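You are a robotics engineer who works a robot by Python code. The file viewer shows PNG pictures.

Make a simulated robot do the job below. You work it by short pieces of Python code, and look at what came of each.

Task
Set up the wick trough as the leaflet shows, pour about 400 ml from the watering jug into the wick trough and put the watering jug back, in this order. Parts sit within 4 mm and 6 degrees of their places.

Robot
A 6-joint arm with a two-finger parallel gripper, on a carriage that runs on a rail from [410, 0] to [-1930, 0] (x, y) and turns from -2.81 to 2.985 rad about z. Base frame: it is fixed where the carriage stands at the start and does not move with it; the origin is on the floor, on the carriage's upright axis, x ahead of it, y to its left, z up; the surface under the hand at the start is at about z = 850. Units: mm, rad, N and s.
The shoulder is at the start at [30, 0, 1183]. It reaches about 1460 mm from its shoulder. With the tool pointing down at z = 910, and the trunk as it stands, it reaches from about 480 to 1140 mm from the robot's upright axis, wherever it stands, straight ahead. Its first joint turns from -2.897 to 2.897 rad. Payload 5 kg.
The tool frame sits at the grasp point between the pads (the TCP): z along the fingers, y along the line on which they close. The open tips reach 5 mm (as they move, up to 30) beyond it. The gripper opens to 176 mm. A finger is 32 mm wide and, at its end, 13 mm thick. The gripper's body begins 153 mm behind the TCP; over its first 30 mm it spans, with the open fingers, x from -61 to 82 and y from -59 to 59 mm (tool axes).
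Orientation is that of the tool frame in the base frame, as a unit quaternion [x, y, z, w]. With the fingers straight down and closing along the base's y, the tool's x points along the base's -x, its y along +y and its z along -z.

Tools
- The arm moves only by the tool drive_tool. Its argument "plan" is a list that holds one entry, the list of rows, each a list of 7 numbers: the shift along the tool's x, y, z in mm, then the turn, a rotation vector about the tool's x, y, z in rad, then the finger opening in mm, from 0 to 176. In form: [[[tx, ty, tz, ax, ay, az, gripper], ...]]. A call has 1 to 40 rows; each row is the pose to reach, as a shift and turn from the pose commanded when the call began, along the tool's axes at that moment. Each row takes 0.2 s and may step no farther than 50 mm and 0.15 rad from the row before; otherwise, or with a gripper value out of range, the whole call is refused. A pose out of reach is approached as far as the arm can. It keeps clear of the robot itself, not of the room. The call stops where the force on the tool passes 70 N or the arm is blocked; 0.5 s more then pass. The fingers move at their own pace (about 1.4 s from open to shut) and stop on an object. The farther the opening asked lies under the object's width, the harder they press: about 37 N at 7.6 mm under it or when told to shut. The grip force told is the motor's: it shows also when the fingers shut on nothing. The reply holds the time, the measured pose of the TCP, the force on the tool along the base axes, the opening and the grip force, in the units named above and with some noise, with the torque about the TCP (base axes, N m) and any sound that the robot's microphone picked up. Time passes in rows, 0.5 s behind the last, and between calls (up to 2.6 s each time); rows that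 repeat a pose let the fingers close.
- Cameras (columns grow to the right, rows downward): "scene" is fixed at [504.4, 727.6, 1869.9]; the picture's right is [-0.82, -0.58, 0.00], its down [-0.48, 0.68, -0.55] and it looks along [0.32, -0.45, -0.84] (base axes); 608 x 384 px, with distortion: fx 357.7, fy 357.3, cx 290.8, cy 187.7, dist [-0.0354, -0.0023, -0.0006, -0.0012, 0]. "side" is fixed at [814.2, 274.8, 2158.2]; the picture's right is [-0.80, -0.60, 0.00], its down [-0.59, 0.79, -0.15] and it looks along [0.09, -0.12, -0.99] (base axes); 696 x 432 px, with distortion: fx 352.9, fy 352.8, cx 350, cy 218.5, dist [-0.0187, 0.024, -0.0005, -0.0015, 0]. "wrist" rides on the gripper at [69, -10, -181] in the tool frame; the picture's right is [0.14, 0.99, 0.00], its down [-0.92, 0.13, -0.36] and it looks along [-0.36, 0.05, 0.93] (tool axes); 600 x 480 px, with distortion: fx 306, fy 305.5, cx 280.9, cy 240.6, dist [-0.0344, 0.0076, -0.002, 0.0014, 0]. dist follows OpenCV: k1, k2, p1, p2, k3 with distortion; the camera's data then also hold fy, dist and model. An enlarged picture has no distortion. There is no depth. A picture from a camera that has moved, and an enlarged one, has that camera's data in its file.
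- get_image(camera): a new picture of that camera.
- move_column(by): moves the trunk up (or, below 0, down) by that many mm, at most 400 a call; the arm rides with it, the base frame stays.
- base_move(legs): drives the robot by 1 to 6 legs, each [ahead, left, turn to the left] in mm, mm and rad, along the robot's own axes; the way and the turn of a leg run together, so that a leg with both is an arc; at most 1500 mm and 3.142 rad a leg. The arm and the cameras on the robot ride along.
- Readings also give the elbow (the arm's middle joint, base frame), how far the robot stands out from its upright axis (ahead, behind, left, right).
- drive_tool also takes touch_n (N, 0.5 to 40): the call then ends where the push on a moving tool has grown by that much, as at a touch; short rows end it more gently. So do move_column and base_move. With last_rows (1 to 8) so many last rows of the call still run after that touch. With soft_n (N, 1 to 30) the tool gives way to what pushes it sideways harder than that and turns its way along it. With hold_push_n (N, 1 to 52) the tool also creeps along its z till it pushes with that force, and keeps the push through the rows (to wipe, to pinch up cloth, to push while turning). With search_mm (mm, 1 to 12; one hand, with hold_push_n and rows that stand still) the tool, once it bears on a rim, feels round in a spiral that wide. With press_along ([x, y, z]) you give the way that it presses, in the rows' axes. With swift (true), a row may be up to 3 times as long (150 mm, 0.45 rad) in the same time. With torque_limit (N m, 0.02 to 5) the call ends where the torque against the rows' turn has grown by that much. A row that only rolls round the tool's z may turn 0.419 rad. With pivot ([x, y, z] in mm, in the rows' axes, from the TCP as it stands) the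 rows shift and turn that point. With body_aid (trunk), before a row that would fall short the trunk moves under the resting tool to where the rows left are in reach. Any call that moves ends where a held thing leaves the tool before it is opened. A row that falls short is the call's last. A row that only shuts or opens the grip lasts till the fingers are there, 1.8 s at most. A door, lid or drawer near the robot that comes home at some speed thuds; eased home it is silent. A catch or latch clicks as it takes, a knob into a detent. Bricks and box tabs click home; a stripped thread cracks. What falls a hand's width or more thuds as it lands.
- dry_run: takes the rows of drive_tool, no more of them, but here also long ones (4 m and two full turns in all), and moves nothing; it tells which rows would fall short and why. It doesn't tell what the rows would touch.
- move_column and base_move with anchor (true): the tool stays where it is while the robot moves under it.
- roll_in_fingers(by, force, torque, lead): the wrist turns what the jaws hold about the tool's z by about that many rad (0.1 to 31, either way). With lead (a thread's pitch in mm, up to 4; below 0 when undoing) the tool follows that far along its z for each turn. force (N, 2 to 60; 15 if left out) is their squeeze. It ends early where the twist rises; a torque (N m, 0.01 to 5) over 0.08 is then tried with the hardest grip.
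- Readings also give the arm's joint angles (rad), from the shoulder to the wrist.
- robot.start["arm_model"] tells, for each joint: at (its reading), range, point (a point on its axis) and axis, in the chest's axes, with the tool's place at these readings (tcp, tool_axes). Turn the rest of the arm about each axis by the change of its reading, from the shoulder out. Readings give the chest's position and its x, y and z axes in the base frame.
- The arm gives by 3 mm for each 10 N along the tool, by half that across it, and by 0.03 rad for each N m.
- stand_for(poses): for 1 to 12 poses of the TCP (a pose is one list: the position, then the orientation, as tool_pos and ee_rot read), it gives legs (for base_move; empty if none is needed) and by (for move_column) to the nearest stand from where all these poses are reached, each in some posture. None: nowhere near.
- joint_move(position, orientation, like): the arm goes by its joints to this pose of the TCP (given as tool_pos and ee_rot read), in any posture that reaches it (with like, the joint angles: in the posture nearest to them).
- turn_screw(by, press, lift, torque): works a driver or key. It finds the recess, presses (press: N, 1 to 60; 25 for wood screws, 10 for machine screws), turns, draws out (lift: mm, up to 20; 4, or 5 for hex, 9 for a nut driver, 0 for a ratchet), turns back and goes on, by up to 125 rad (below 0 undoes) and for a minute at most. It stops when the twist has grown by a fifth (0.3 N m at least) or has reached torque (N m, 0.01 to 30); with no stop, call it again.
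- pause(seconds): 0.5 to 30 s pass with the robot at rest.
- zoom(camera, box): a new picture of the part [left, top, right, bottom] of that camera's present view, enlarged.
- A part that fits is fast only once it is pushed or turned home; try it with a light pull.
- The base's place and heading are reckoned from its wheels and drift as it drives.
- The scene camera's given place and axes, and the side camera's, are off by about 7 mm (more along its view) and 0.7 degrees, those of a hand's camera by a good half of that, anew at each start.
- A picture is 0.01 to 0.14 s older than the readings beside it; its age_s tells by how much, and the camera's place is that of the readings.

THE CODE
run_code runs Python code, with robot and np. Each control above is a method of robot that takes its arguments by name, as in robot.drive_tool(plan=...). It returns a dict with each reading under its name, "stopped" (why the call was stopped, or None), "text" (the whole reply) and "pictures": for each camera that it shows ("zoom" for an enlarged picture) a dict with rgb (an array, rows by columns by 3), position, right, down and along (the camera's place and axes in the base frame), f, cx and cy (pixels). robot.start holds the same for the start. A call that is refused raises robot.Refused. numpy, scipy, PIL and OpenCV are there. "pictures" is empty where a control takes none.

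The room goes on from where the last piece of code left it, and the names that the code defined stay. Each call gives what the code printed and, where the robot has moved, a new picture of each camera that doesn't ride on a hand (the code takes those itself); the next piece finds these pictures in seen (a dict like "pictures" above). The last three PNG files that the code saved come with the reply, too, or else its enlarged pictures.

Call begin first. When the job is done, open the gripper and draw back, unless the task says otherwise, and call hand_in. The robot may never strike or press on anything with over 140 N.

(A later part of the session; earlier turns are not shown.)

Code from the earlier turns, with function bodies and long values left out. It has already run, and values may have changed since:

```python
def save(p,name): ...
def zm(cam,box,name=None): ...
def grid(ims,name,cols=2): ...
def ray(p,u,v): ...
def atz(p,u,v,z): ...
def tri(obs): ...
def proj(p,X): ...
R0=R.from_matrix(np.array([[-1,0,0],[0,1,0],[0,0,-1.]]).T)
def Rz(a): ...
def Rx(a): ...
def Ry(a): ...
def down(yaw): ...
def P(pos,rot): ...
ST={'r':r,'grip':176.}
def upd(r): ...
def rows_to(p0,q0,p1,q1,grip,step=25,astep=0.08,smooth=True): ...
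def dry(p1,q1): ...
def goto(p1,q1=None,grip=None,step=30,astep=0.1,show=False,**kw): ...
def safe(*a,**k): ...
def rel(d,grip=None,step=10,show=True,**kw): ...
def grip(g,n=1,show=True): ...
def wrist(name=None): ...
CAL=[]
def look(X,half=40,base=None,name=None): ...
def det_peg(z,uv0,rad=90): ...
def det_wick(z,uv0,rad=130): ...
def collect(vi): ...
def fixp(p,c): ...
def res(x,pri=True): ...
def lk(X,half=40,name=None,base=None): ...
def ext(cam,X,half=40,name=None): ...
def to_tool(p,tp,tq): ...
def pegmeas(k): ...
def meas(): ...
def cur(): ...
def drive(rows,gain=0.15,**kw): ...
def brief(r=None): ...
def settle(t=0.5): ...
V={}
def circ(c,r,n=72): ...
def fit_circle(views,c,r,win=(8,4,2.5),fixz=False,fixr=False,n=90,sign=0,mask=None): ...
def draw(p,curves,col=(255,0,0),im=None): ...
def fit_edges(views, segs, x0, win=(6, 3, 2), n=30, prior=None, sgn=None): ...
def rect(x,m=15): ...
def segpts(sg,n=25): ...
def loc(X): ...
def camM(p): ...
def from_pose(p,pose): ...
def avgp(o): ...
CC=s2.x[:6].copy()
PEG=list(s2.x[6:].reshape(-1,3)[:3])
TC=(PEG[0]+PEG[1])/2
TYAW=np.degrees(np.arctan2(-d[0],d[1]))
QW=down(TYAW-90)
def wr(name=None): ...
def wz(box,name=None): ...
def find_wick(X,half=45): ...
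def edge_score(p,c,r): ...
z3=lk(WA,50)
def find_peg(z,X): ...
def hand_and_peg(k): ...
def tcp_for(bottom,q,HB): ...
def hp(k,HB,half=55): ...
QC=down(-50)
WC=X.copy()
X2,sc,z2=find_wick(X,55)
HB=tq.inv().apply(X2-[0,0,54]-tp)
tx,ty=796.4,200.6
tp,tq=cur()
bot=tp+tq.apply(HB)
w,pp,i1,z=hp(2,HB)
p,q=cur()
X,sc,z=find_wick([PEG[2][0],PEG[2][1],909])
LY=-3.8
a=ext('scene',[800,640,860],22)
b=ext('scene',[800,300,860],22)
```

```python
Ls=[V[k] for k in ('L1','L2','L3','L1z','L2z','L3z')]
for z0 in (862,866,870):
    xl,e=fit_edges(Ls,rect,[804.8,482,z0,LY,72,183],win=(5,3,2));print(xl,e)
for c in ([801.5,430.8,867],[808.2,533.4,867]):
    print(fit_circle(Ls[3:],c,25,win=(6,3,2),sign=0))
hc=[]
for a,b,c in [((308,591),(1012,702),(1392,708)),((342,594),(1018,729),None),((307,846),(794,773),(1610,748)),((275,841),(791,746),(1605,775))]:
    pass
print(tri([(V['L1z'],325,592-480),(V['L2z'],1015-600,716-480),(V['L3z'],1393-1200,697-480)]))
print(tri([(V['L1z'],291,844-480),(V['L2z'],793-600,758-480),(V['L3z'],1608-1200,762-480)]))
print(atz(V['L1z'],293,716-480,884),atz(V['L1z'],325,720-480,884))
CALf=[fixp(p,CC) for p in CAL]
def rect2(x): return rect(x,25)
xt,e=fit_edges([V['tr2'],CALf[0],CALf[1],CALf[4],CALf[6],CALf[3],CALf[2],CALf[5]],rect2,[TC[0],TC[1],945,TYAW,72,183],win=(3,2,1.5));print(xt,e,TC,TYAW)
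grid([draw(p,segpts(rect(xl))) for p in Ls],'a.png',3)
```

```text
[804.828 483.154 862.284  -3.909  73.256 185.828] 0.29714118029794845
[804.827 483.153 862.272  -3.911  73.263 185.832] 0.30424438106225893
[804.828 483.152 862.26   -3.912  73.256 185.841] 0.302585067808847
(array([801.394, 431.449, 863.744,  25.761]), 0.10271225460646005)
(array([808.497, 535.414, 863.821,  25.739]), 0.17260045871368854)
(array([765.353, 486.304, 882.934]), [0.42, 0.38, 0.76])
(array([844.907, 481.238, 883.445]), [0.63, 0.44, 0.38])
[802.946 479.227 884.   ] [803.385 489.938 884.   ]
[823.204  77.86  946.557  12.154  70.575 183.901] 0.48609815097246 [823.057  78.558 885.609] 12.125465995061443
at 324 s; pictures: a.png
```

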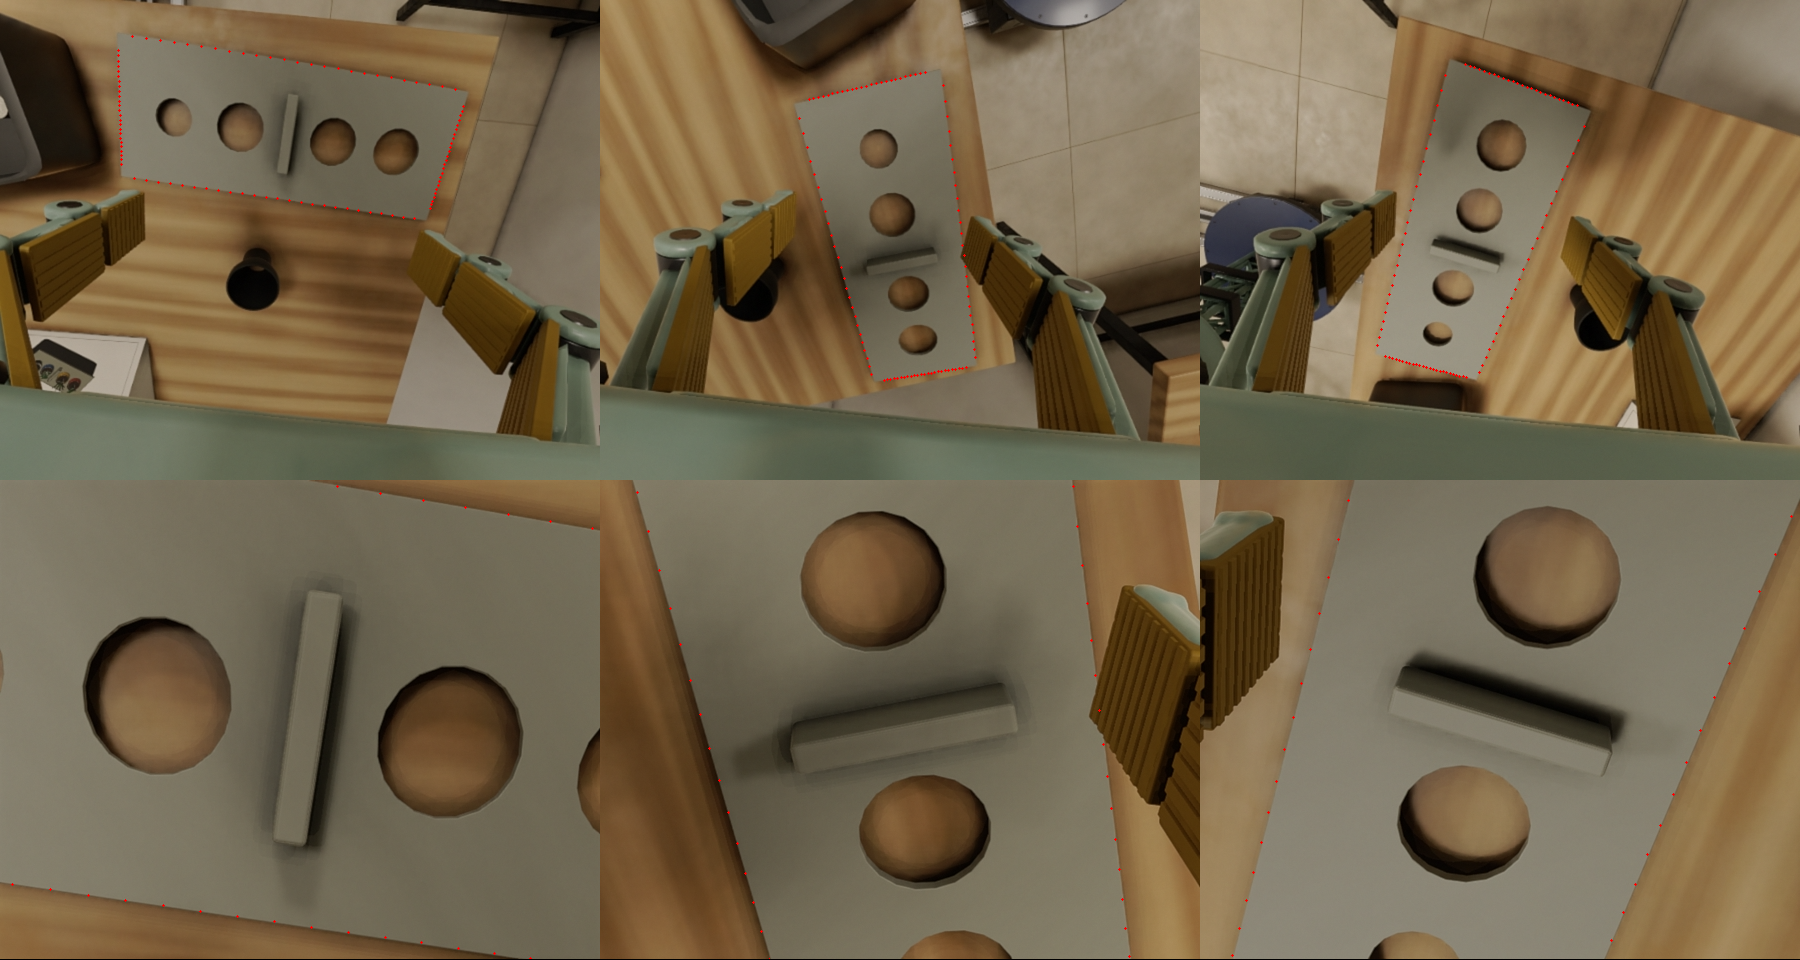

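```python
LCN=np.array([804.9,483.4]);LY=-3.91;QL=down(LY)
safe([LCN[0],LCN[1],960],QL,grip=36,step=20);settle()
def handle(c,yaw,z): return rect([c[0],c[1],z,yaw,40,5.8],0)
z1=lk([*LCN,875],65)
safe([LCN[0],LCN[1],925],QL,step=10);settle()
z2=lk([*LCN,875],75)
h=[]
for c in ([801.4,431.4,863.8],[808.5,535.4,863.8]):
    h.append(fit_circle([wr()],c,25.75,win=(4,2,1.5),fixz=True)); print(h[-1])
grid([draw(z,segpts(handle(LCN,LY,883),12)+[circ([801.4,431.4,863.8],25.75,36),circ([808.5,535.4,863.8],25.75,36)]) for z in (z1,z2)],'a.png')
```

```text
(array([801.654, 431.102, 863.8  ,  25.499]), 0.17840956178064424)
(array([807.991, 535.048, 863.8  ,  25.213]), 0.204169423113741)
at 330 s; pictures: scene, side, a.png
```

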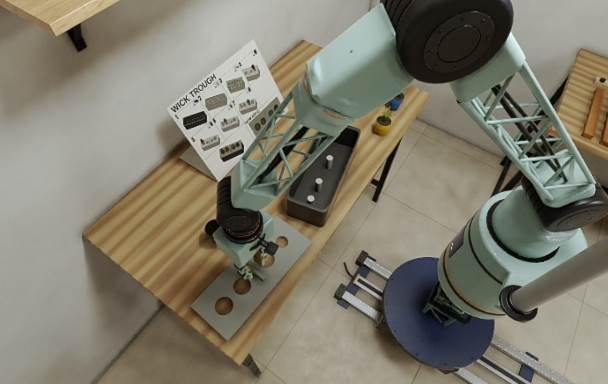

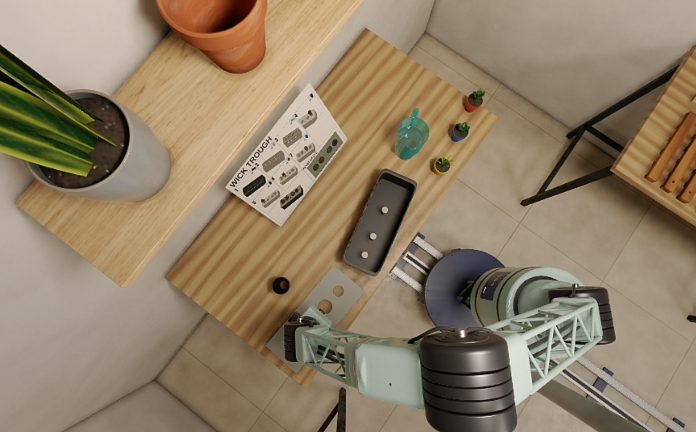

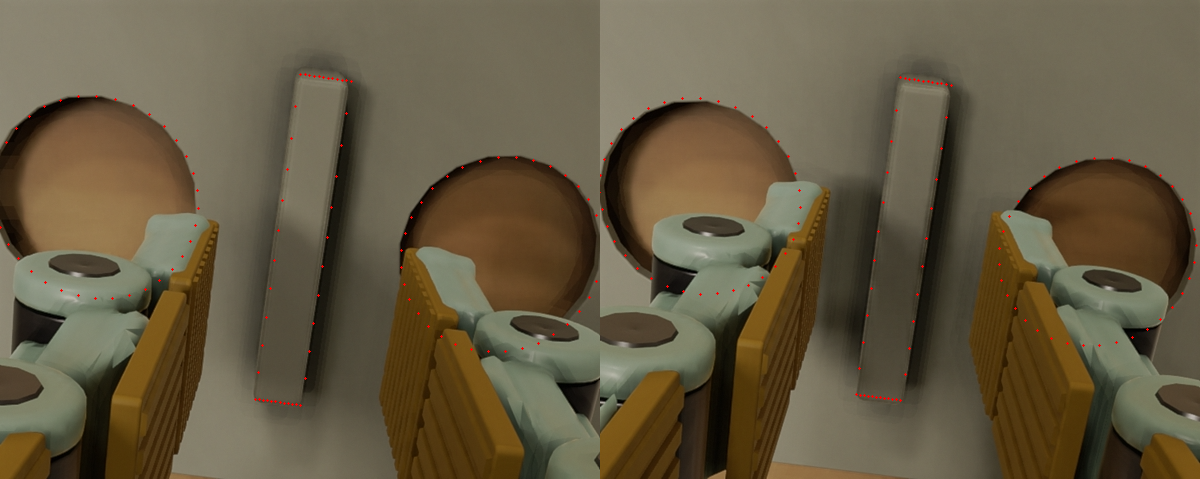

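```python
safe([LCN[0]+0.2,LCN[1]-0.2,894.5],QL,step=6,touch_n=4)
grip(2,4)
brief(settle(1))
Lg0=wr()
safe([LCN[0],LCN[1],925],QL,step=6)
brief(settle(2))
Lg1=wr()
tp,tq=cur()
xl0=[LCN[0],LCN[1],863,LY,73.2,185.8]
grid([draw(Lg0,segpts(rect(xl0))),draw(Lg1,segpts(rect([LCN[0],LCN[1],863+30.5,LY,73.2,185.8]))),ext('scene',[805,483,890],70)],'a.png',3)
```

```text
t 333.4 pos [805.2 483.9 894.7] cmd [805.1 483.3 894.5] rpy [ 0.12 -0.11 -3.9 ] F [0.4, 0.4, 0.2] mF [-0.05, 0.14, 0.81] T [0.13, 0.21, -0.05] open 12.0 gf 36.5
t 334.4 pos [805.1 484.  894.6] cmd [805.1 483.3 894.5] rpy [ 0.11  0.   -3.9 ] F [0.2, 0.7, 0.6] mF [-0.28, -0.18, 1.15] T [-0.03, -0.23, -0.02] open 12.0 gf 36.7
t 338.4 pos [804.7 484.2 925.3] cmd [804.8 483.5 925.1] rpy [ 0.11  0.   -3.9 ] F [0.1, -0.2, -1.9] mF [0.08, 0.0, -2.09] T [-0.01, -0.01, 0.02] open 12.0 gf 36.7
at 338 s; pictures: scene, side, a.png
```

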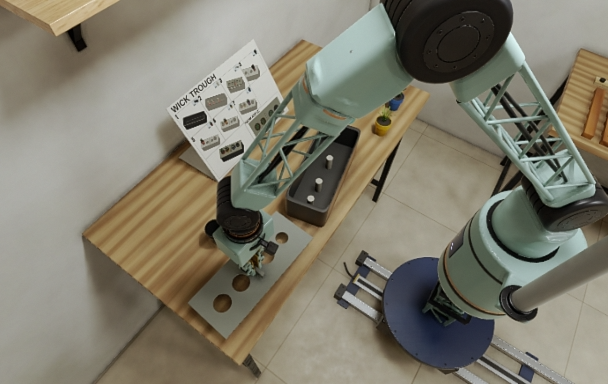

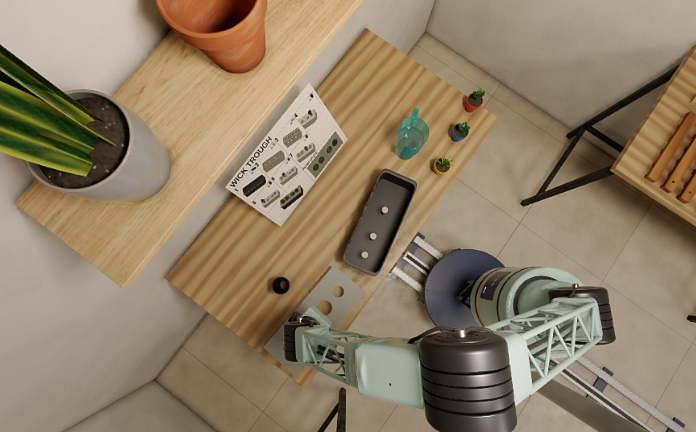

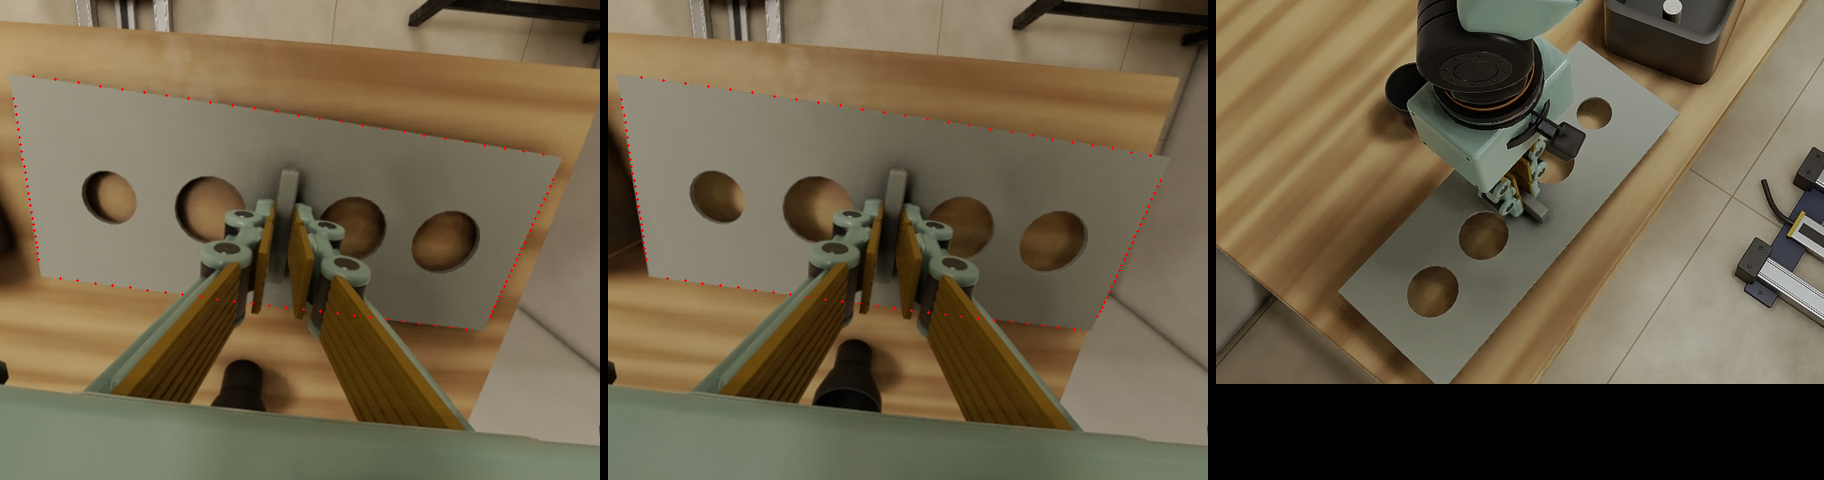

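```python
def lid_now():
    tp,tq=cur();yaw=(tq*R0.inv()).as_euler('xyz',degrees=True)[2]
    b=wr();b['skip']=[]
    x,e=fit_edges([b],rect,[tp[0],tp[1],tp[2]-31.5,yaw,73.2,185.8],win=(4,2,1.5),prior=lambda y:[(y[4]-73.2)*50,(y[5]-185.8)*50])
    return x,e,b,tq.inv().apply(x[:3]-tp),x[3]-yaw
x,e,b,off,dy=lid_now();print(x,e,off,dy)
safe([LCN[0],LCN[1],1045],QL,step=18)
QT=down(TYAW)
safe([TC[0]+45,TC[1]+15,1045],QT,step=20,astep=0.04);settle(1)
x,e,b,off,dy=lid_now();print(x,e,off,dy)
xt0=[TC[0],TC[1],946,TYAW,71.5,184]
a=ext('scene',[823,78,950],75)
grid([draw(b,segpts(rect(xt0))),a],'a.png');brief()
```

```text
[804.539 482.93  893.823  -3.774  73.2   185.8  ] 0.14531306876436914 [ 0.26  -0.614 31.237] 0.13553716722252007
[ 867.667   93.172 1014.001   12.274   73.2    185.8  ] 0.15878865527889474 [ 0.315 -0.472 31.195] 0.1448980265334221
t 346.5 pos [ 866.9   94.6 1046.4] cmd [ 867.9   93.7 1045.2] rpy [-0.32  0.26 12.17] F [-0.4, -0.3, -2.5] mF [0.03, -0.1, -2.18] T [0.03, 0.03, 0.01] open 12.0 gf 37.0
at 346 s; pictures: scene, side, a.png
```

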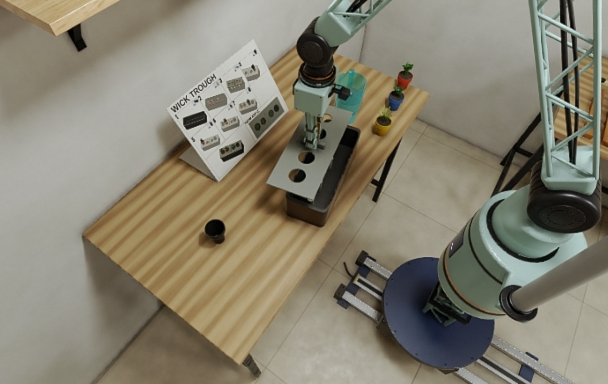

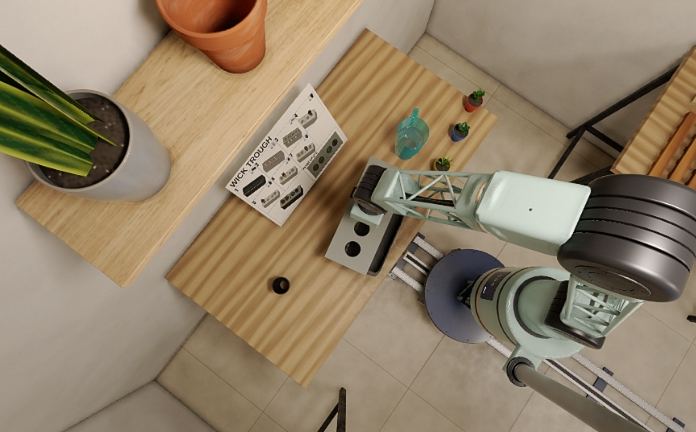

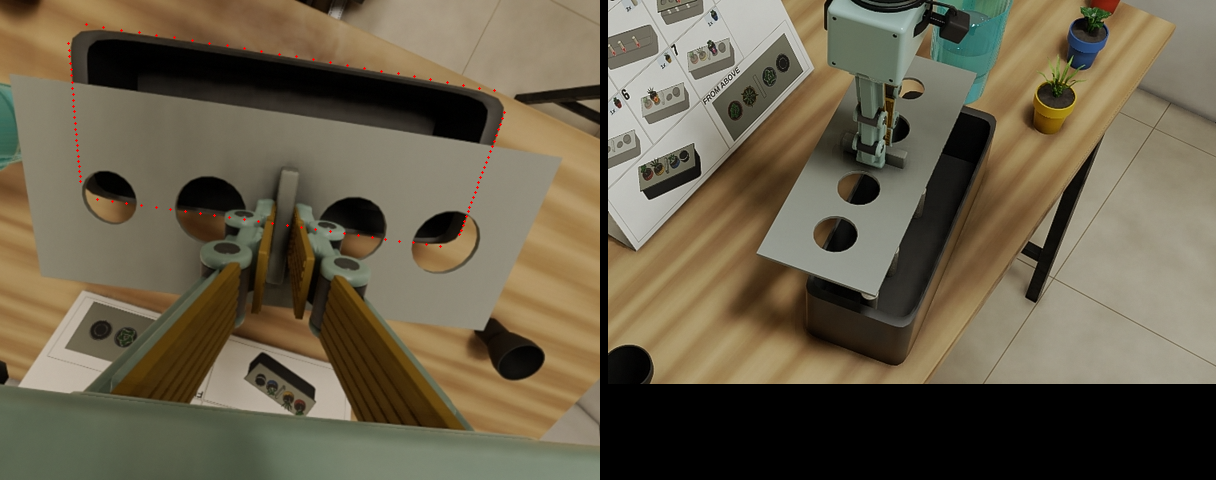

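```python
QT=down(TYAW-0.13)
tgt=np.array([TC[0]-0.1,TC[1]-0.1,0])-QT.apply([0.3,-0.4,0])
safe([tgt[0],tgt[1],1020],QT,step=12)
safe([tgt[0],tgt[1],999],QT,step=6,touch_n=4);settle(1)
b1=wr();a1=ext('scene',[823,78,950],70)
r=goto([tgt[0],tgt[1],972],QT,step=1.2,touch_n=6,show=True)
brief(settle(1))
x,e,b,off,dy=lid_now();print(x,e,off,dy)
a=ext('scene',[797,230,940],22)
grid([b1,a1,b,a],'a.png')
```

```text
t 354.7 pos [823.8  79.6 984.2] cmd [823.2  78.9 984.2] rpy [-0.01 -0.11 12.17] F [0.2, -0.3, 0.3] mF None T [-0.07, 0.27, 0.02] open 12.0 gf 36.5
   >> ["stopped in row 17: the force on the tool changed by as much as was asked; the commanded pose now lies on the row's line, as far along as the tool got"]
t 355.7 pos [823.8  79.6 984.2] cmd [823.2  78.9 984.2] rpy [-0.01 -0.11 12.17] F [0.4, -0.2, -2.2] mF [-0.41, -0.13, -1.24] T [0.03, -0.01, -0.02] open 12.0 gf 37.1
[822.953  78.674 953.003  12.1    73.199 185.8  ] 0.14678132182552206 [ 0.259 -0.188 31.206] 0.10486931762560481
at 356 s; pictures: scene, side, a.png
```

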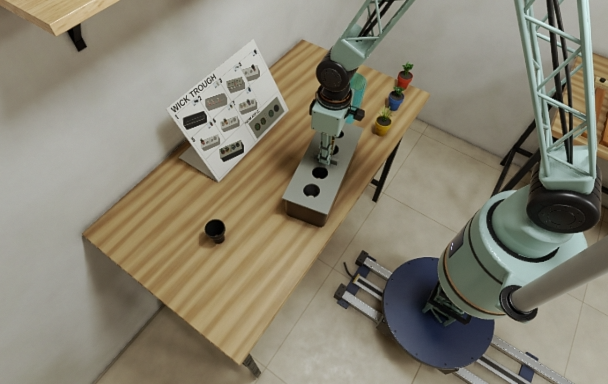

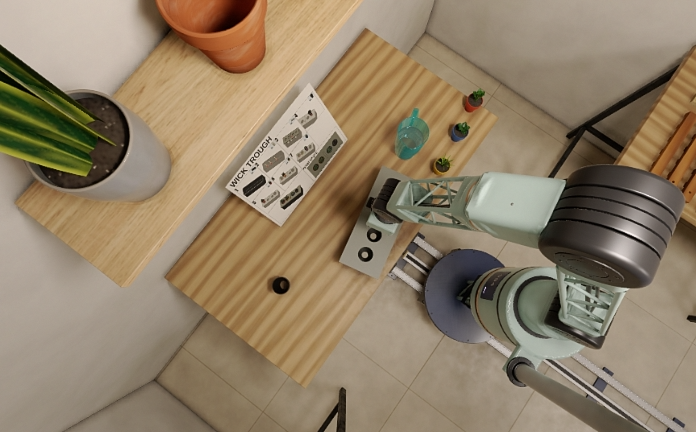

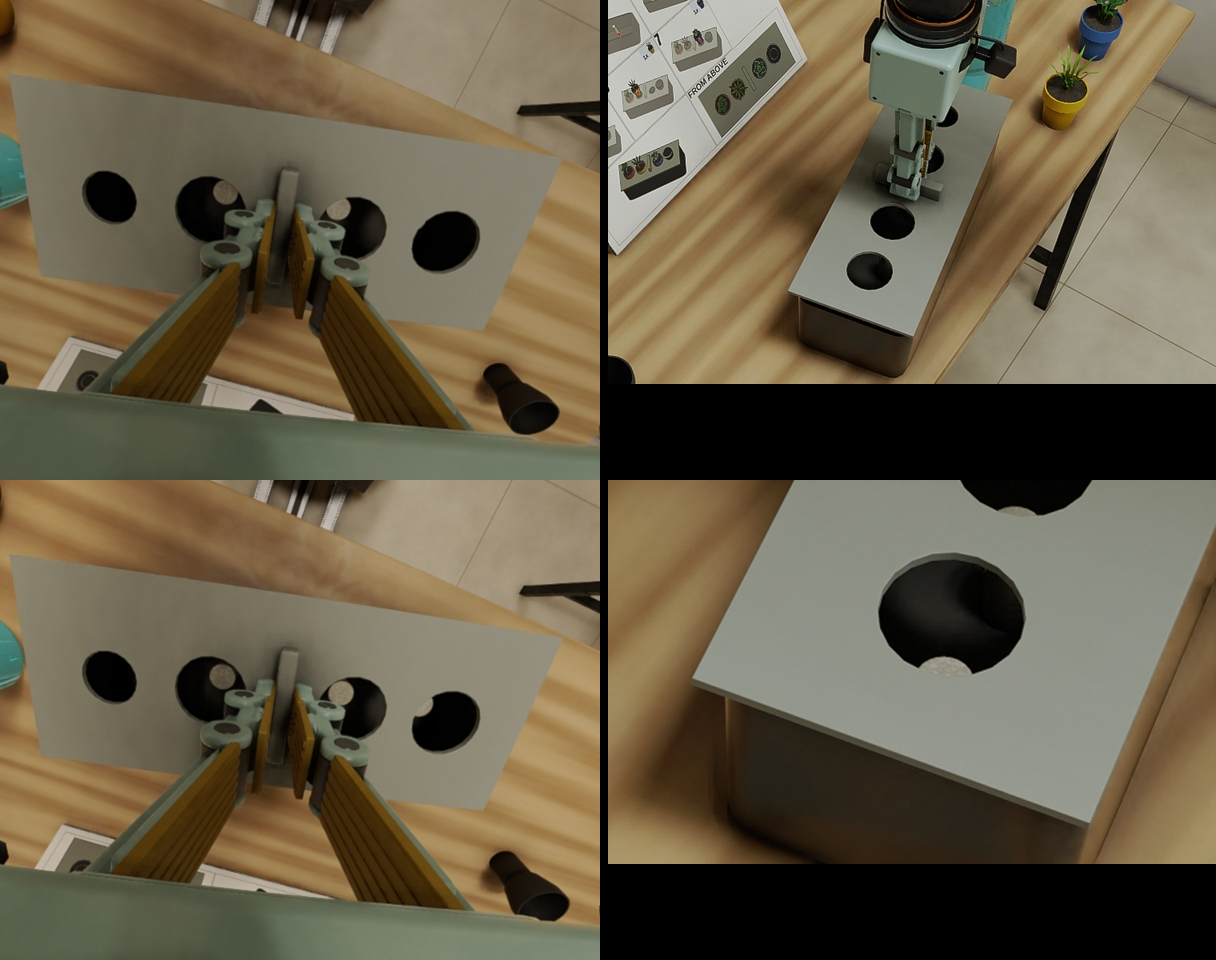

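```python
r=rel([0,0,-6],step=0.7,touch_n=12)
grip(36,3)
p,q=cur()
safe(p+[0,0,50],QT,step=12)
safe([880,90,1110],QT,grip=150);settle(1)
V['M1']=wr();V['M1z']=lk([823,78,953],100)
safe([830,200,1090],down(TYAW-75));settle(1)
V['M2']=wr()
safe([840,20,1110],down(TYAW+60));settle(1)
V['M3']=wr()
Ms=[V[k] for k in ('M1','M1z','M2','M3')]
xl,e=fit_edges(Ms,rect,[TC[0],TC[1],953,TYAW,73.2,185.8],win=(4,2,1.5));print(xl,e)
HOLE={k:np.r_[TC[:2],953]+Rz(TYAW).apply([0,d,0]) for k,d in (('fun',-124.2),('blue',-51.8),('yellow',51.8),('red',124.2))}
for k,c in HOLE.items(): print(k,c,fit_circle(Ms,c,20 if k=='fun' else 25.75,win=(4,2,1.5),sign=1))
grid([draw(p,segpts(rect(xl))) for p in Ms],'a.png')
```

```text
t 358.0 pos [823.5  79.5 984.2] cmd [823.2  78.9 984.2] rpy [-0.15 -0.33 12.17] F [0.9, 0.0, -1.3] mF None T [0.01, -0.01, 0.03] open 12.0 gf 36.8
   >> ["stopped in row 9: the force on the tool changed by as much as was asked; the commanded pose now lies on the row's line, as far along as the tool got"]
t 358.9 pos [823.5  79.5 984.2] cmd [823.2  78.9 984.2] rpy [-0.15 -0.33 12.17] F [0.6, -0.1, -0.1] mF [0.08, 0.03, -0.29] T [-0.02, -0.01, 0.0] open 36.0 gf 0.1
[822.247  78.289 954.47   12.182  72.916 184.85 ] 0.3286210336347715
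fun [849.145 -42.871 953.   ] (array([848.591, -43.915, 954.247,  19.164]), 0.44254920792924474)
blue [833.938  27.914 953.   ] (array([833.209,  27.553, 954.076,  25.242]), 0.38440068554807694)
yellow [812.176 129.202 953.   ] (array([811.099, 129.392, 953.169,  25.29 ]), 0.27135734961424085)
red [796.968 199.987 953.   ] (array([795.786, 200.744, 953.493,  25.144]), 0.2623266926542263)
at 375 s; pictures: scene, side, a.png
```

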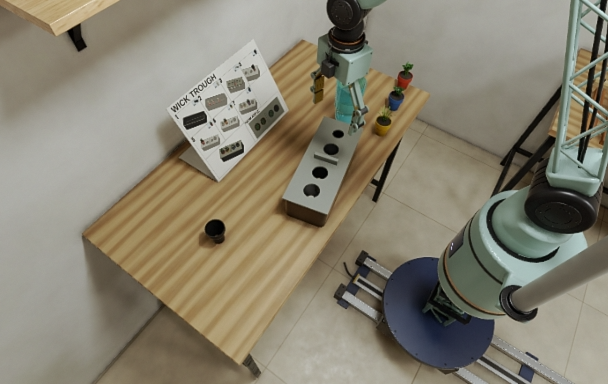

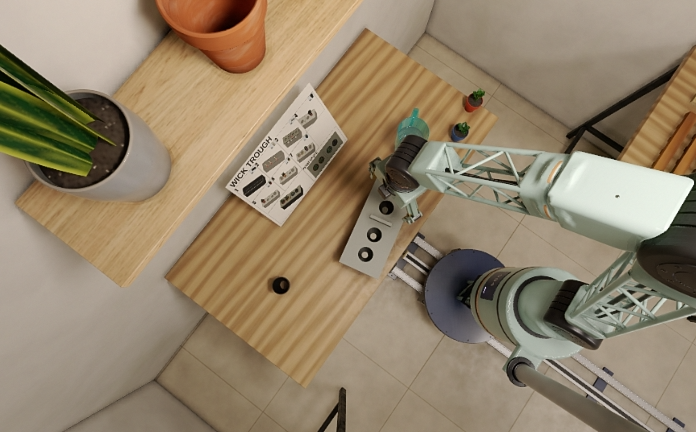

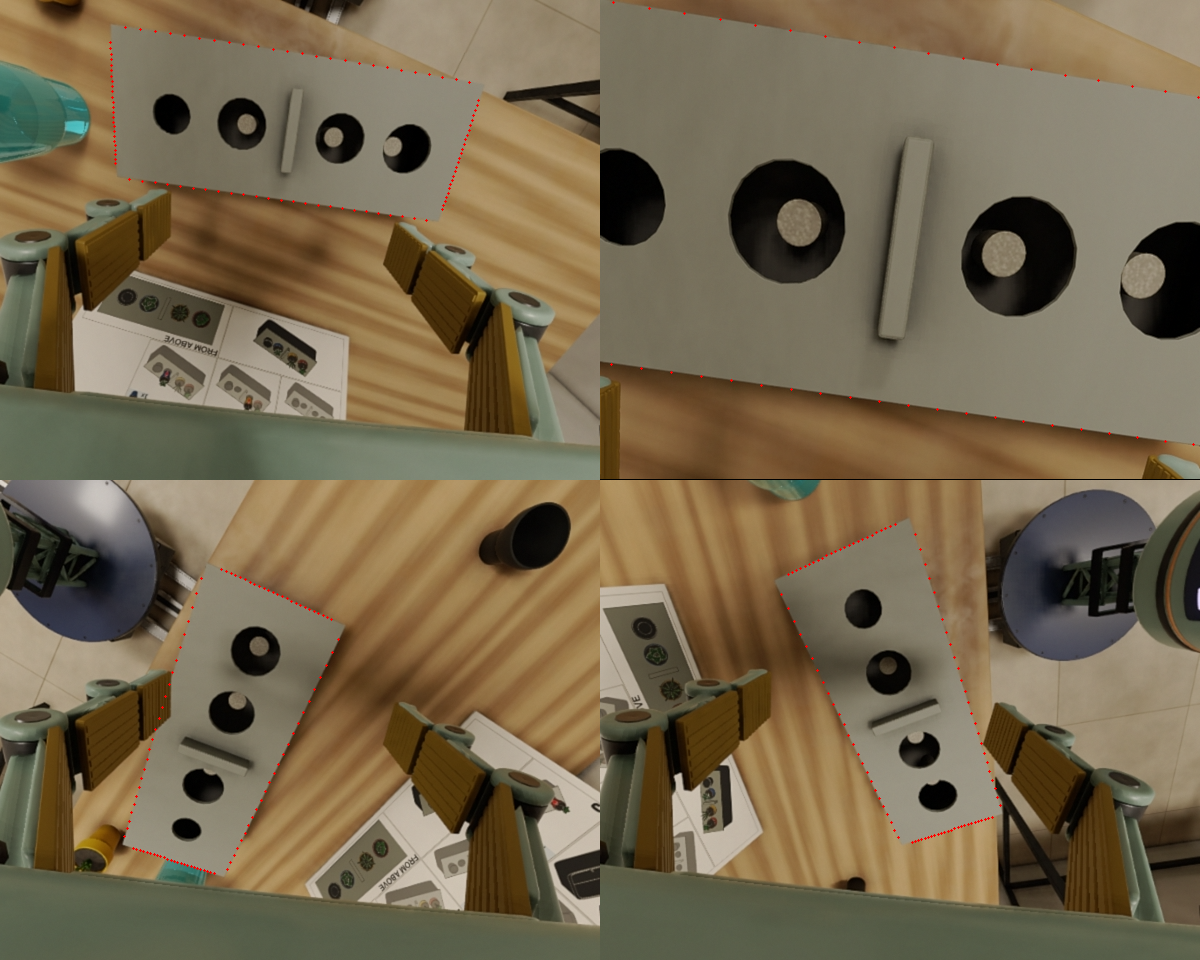

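```python
safe([860,400,1040],down(0),grip=110)
Fq=Ry(-35)*down(0);print(Fq.apply([0,0,1]))
safe([880,458,960],Fq,step=20);settle(1)
V['F1']=lk([967,458.5,890],50)
safe([967,458,1000],down(-20),step=20);settle(1)
V['F2']=lk([967,458.5,910],50)
safe([967,458,990],down(-78),step=20);settle(1)
V['F3']=lk([967,458.5,910],50)
Fs=[V['F1'],V['F2'],V['F3']]
F,e=fit_circle(Fs,[967,458.5,924],29.6,win=(10,5,3));print(F,e)
grid([draw(p,[circ(F[:3],F[3],36),circ([F[0],F[1],850],18,24)]) for p in Fs]+[np.clip(255*(p['rgb']/255.)**0.45,0,255).astype(np.uint8) for p in Fs],'a.png',3)
```

```text
[ 0.574  0.    -0.819]
[967.125 457.995 923.945  29.919] 0.11709996867526139
at 390 s; pictures: scene, side, a.png
```

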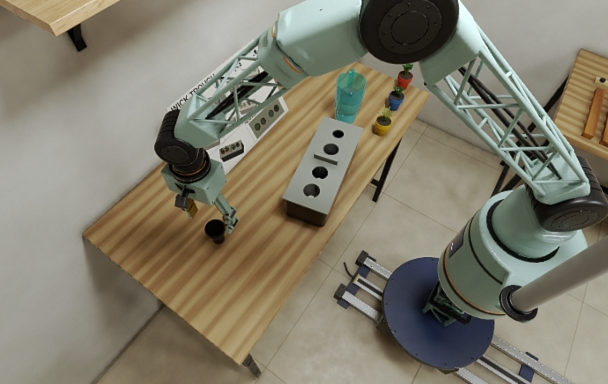

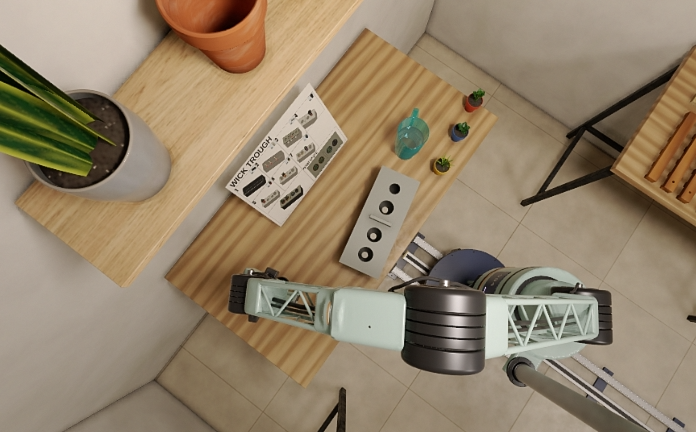

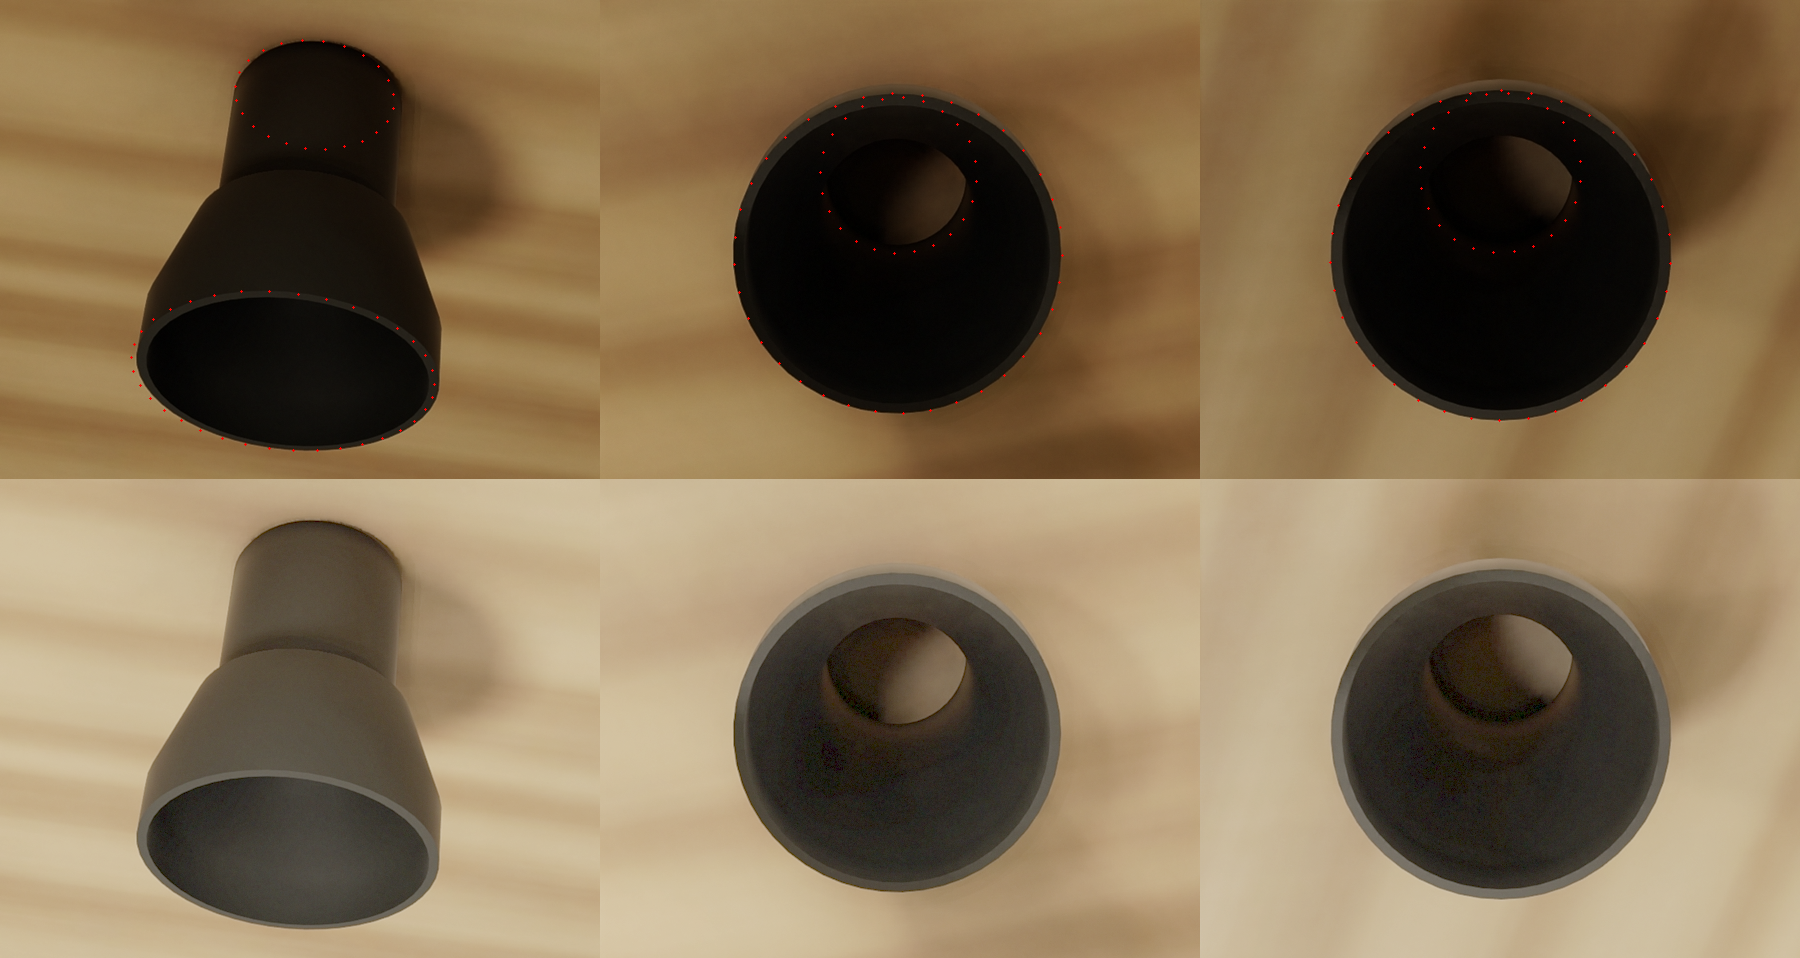

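```python
def find_circ(X,r,half=55,rng=3,sign=0,fixr=True,z=None):
    z=z or lk(X,half);best=None
    for dx in (-rng,0,rng):
        for dy in (-rng,0,rng):
            x,e=fit_circle([z],np.array(X[:3])+[dx,dy,0],r,fixz=True,fixr=fixr,win=(10,5,3),sign=sign)
            sc=edge_score(z,x[:3],x[3])
            if best is None or sc>best[0]: best=(sc,x,e)
    return best[1],best[0],z
FC=F[:3].copy()
safe([FC[0],FC[1],968],QW,grip=84,step=10);settle()
X,sc,z=find_circ(FC,29.9,sign=1);print(X,sc)
assert np.linalg.norm(X[:3]-FC)<2.5
safe([X[0],X[1],931],QW,step=8,touch_n=4);settle()
X,sc,z1=find_circ(X,29.9,65,sign=1);print(X,sc)
assert np.linalg.norm(X[:3]-FC)<2.5
grip(54,3)
X2,sc,z2=find_circ(X,29.9,65,sign=1);print(X2,sc)
tp,tq=cur();HT=tq.inv().apply(X2[:3]-tp);print(HT)
safe(tp+[0,0,40],QW,step=10);brief(settle(1))
tp,tq=cur()
X3,sc,z3=find_circ(tp+tq.apply(HT),29.9,65,sign=1);print(tq.inv().apply(X3[:3]-tp),sc)
g=lambda im:np.clip(255*(im/255.)**0.55,0,255).astype(np.uint8)
grid([g(draw(z1,[circ(X[:3],29.9,36)])),g(draw(z2,[circ(X2[:3],29.9,36)])),g(draw(z3,[circ(X3[:3],29.9,36)]))],'a.png',3)
```

```text
[967.442 458.154 923.945  29.9  ] 110.87112426757812
Traceback (most recent call last):
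  File "code44", line 14, in <module>
    X,sc,z1=find_circ(X,29.9,65,sign=1);print(X,sc)
            ~~~~~~~~~^^^^^^^^^^^^^^^^^^
  File "code44", line 2, in find_circ
    z=z or lk(X,half);best=None
           ~~^^^^^^^^
  File "code11", line 7, in lk
    u,v=proj(base,X)[0]
        ~~~~^^^^^^^^
  File "code4", line 19, in proj
    X=np.atleast_2d(X)-np.array(p['position'])
      ~~~~~~~~~~~~~~~~^~~~~~~~~~~~~~~~~~~~~~~~
ValueError: operands could not be broadcast together with shapes (1,4) (3,)
at 394 s; pictures: scene, side, 606_zoom.png
```

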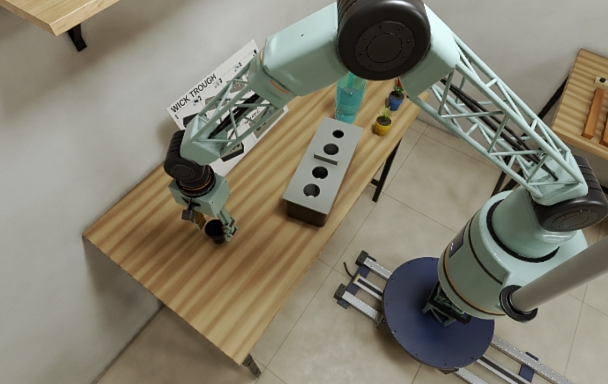

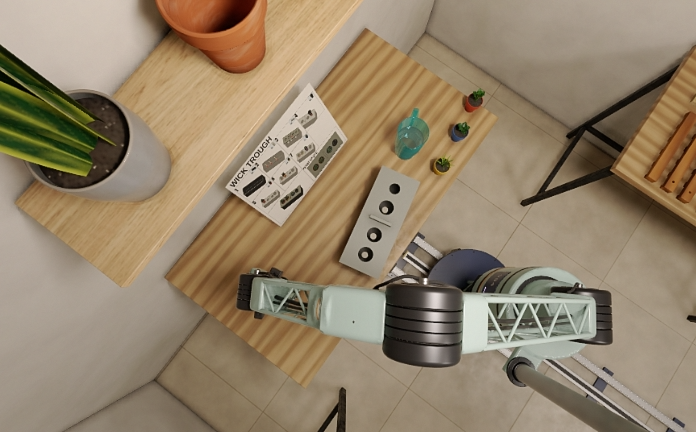

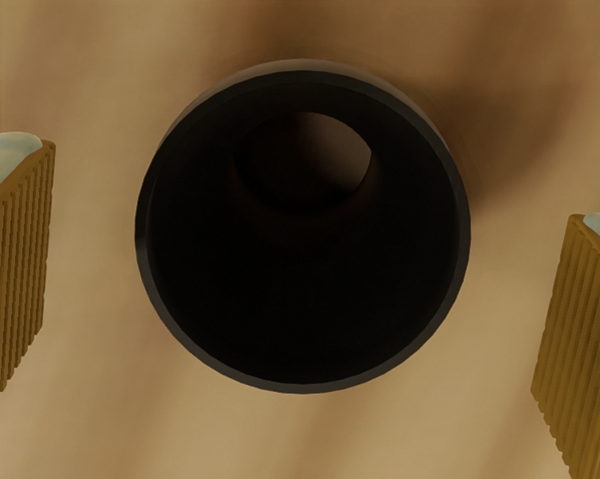

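```python
X,sc,z1=find_circ(X[:3],29.9,65,sign=1);print(X,sc)
assert np.linalg.norm(X[:3]-FC)<2.5
grip(54,3)
X2,sc,z2=find_circ(X[:3],29.9,65,sign=1);print(X2,sc)
tp,tq=cur();HT=tq.inv().apply(X2[:3]-tp);print(HT)
safe(tp+[0,0,40],QW,step=10);brief(settle(1))
tp,tq=cur()
X3,sc,z3=find_circ(tp+tq.apply(HT),29.9,65,sign=1);print(tq.inv().apply(X3[:3]-tp),sc)
gam=lambda im:np.clip(255*(im/255.)**0.55,0,255).astype(np.uint8)
grid([gam(draw(z,[circ(x[:3],29.9,36),circ(x[:3]-[0,0,74],16.3,24)])) for z,x in ((z1,X),(z2,X2),(z3,X3))],'a.png',3)
```

```text
[967.402 458.477 923.945  29.9  ] 114.74711608886719
t 395.0 pos [967.2 458.4 931.9] cmd [967.4 458.2 931.1] rpy [  0.07  -0.09 -77.98] F [-0.5, -0.1, 0.0] mF [-0.03, -0.35, 0.05] T [0.02, 0.01, -0.01] open 59.3 gf 21.0
[967.346 458.488 923.945  29.9  ] 76.03681945800781
[0.301 0.019 7.16 ]
t 397.9 pos [966.9 458.4 971. ] cmd [967.3 458.2 971.1] rpy [  0.07  -0.09 -77.98] F [-0.1, -0.4, -0.4] mF [0.13, 0.09, -0.1] T [-0.01, 0.02, 0.0] open 59.3 gf 20.3
[0.313 0.031 7.16 ] 77.99093627929688
at 398 s; pictures: scene, side, a.png
```

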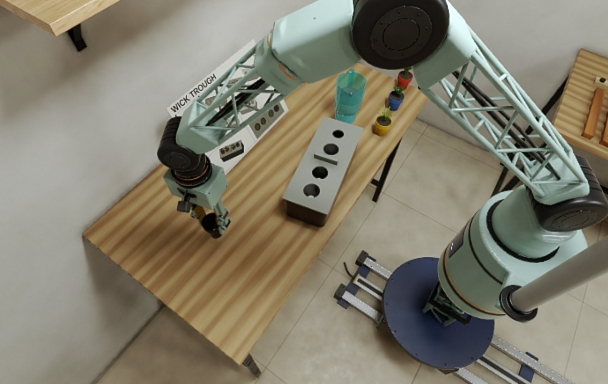

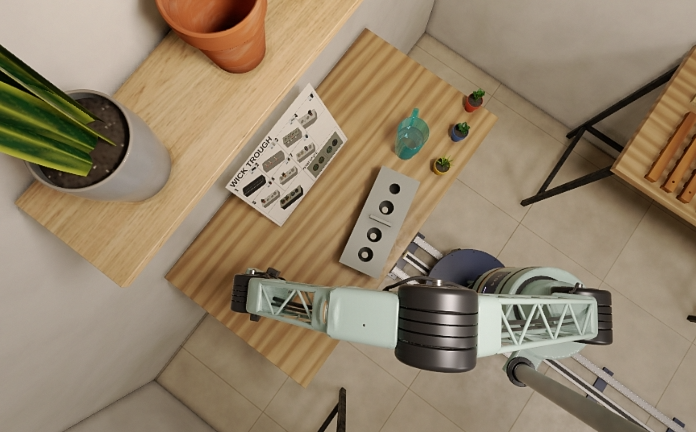

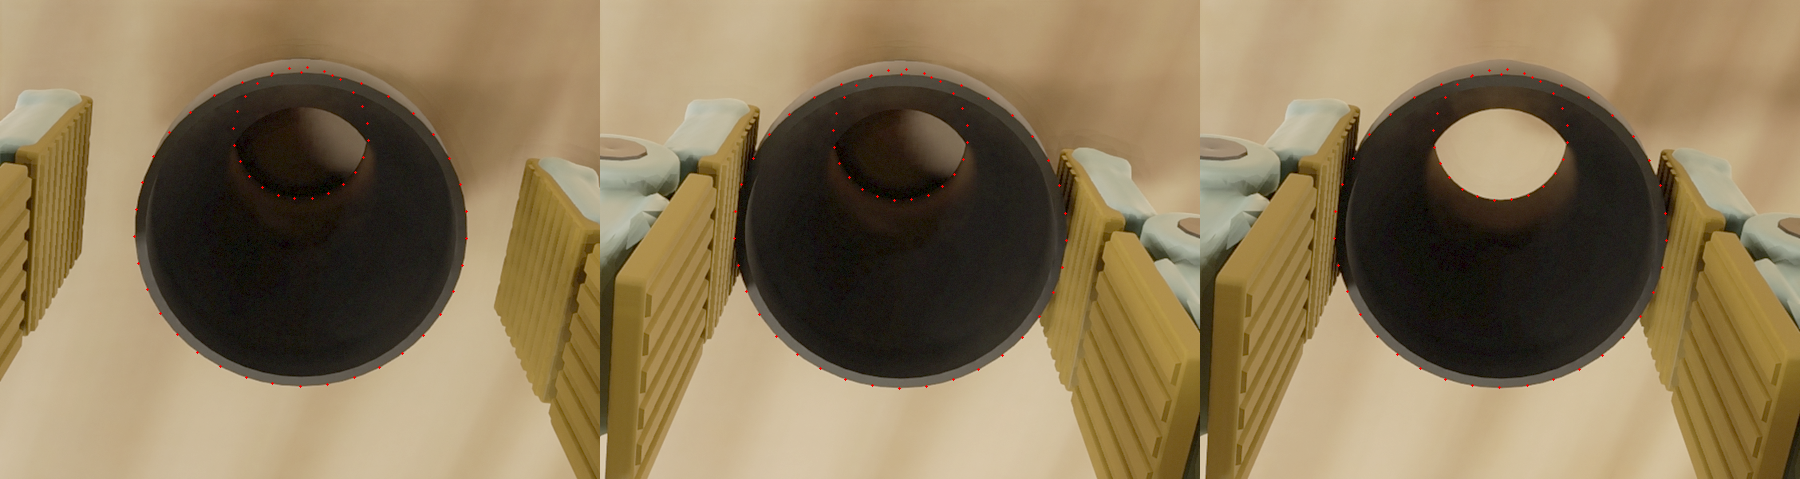

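```python
HOLE['fun']=np.array([848.9,-43.4,953.5])
safe([960,440,1085],QW,step=20)
ax=Rz(TYAW).apply([0,1,0])
safe(np.r_[(HOLE['fun']-ax*0)[:2],1085],QW,step=25)
safe(np.r_[(HOLE['fun']-ax*32)[:2],1072],QW,step=10);settle(1)
X,sc,z=find_circ(HOLE['fun'],19.5,45,rng=1,sign=1,fixr=False);print(X,sc)
a=ext('scene',[860,-90,1020],40)
grid([draw(z,[circ(X[:3],X[3],36)]),a],'a.png')
```

```text
[849.02  -44.117 953.5    19.689] 96.18243408203125
at 407 s; pictures: scene, side, a.png
```

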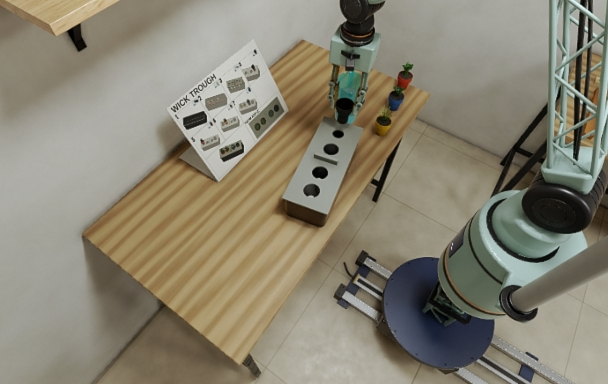

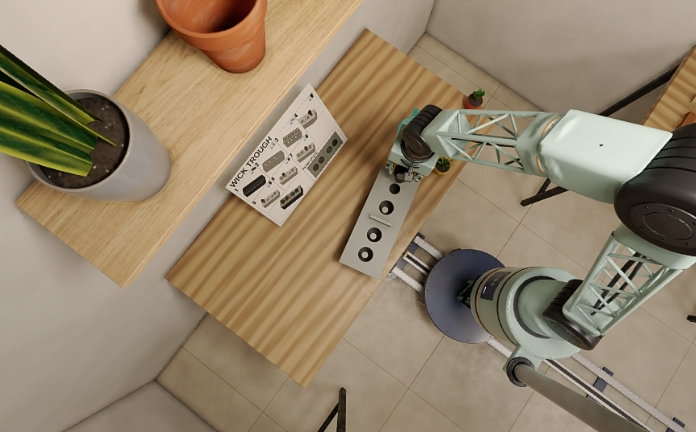

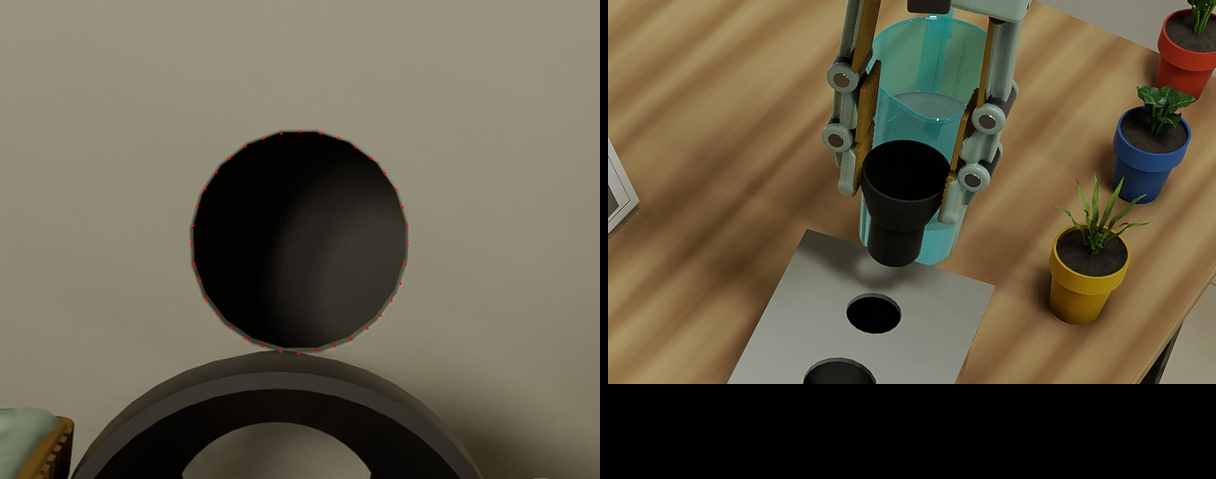

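```python
tgt=np.array([849.0,-44.1,0])-QW.apply([0.3,0,0])
safe([tgt[0],tgt[1],1060],QW,step=8)
safe([tgt[0],tgt[1],1042],QW,step=6);settle()
r=goto([tgt[0],tgt[1],995],QW,step=2,touch_n=3,show=True)
tp,tq=cur();print('funnel bottom',tp[2]-81.1)
X3,sc,z3=find_circ(tp+tq.apply(HT),29.9,65,sign=1);print(tq.inv().apply(X3[:3]-tp),sc)
a=ext('scene',[849,-44,980],22)
grid([gam(draw(z3,[circ(X3[:3],29.9,36)])),a],'a.png')
```

```text
t 416.8 pos [848.9 -44.2 996.6] cmd [849.1 -44.4 996.6] rpy [  0.23  -0.11 -77.98] F [0.7, 0.7, 0.6] mF None T [-0.01, 0.03, -0.02] open 59.3 gf 20.9
   >> ['heard: snap', "stopped in row 26: the force on the tool changed by as much as was asked; the commanded pose now lies on the row's line, as far along as the tool got"]
funnel bottom 915.4671666666666
[0.323 0.085 7.16 ] 50.61964416503906
at 417 s; pictures: scene, side, a.png
```

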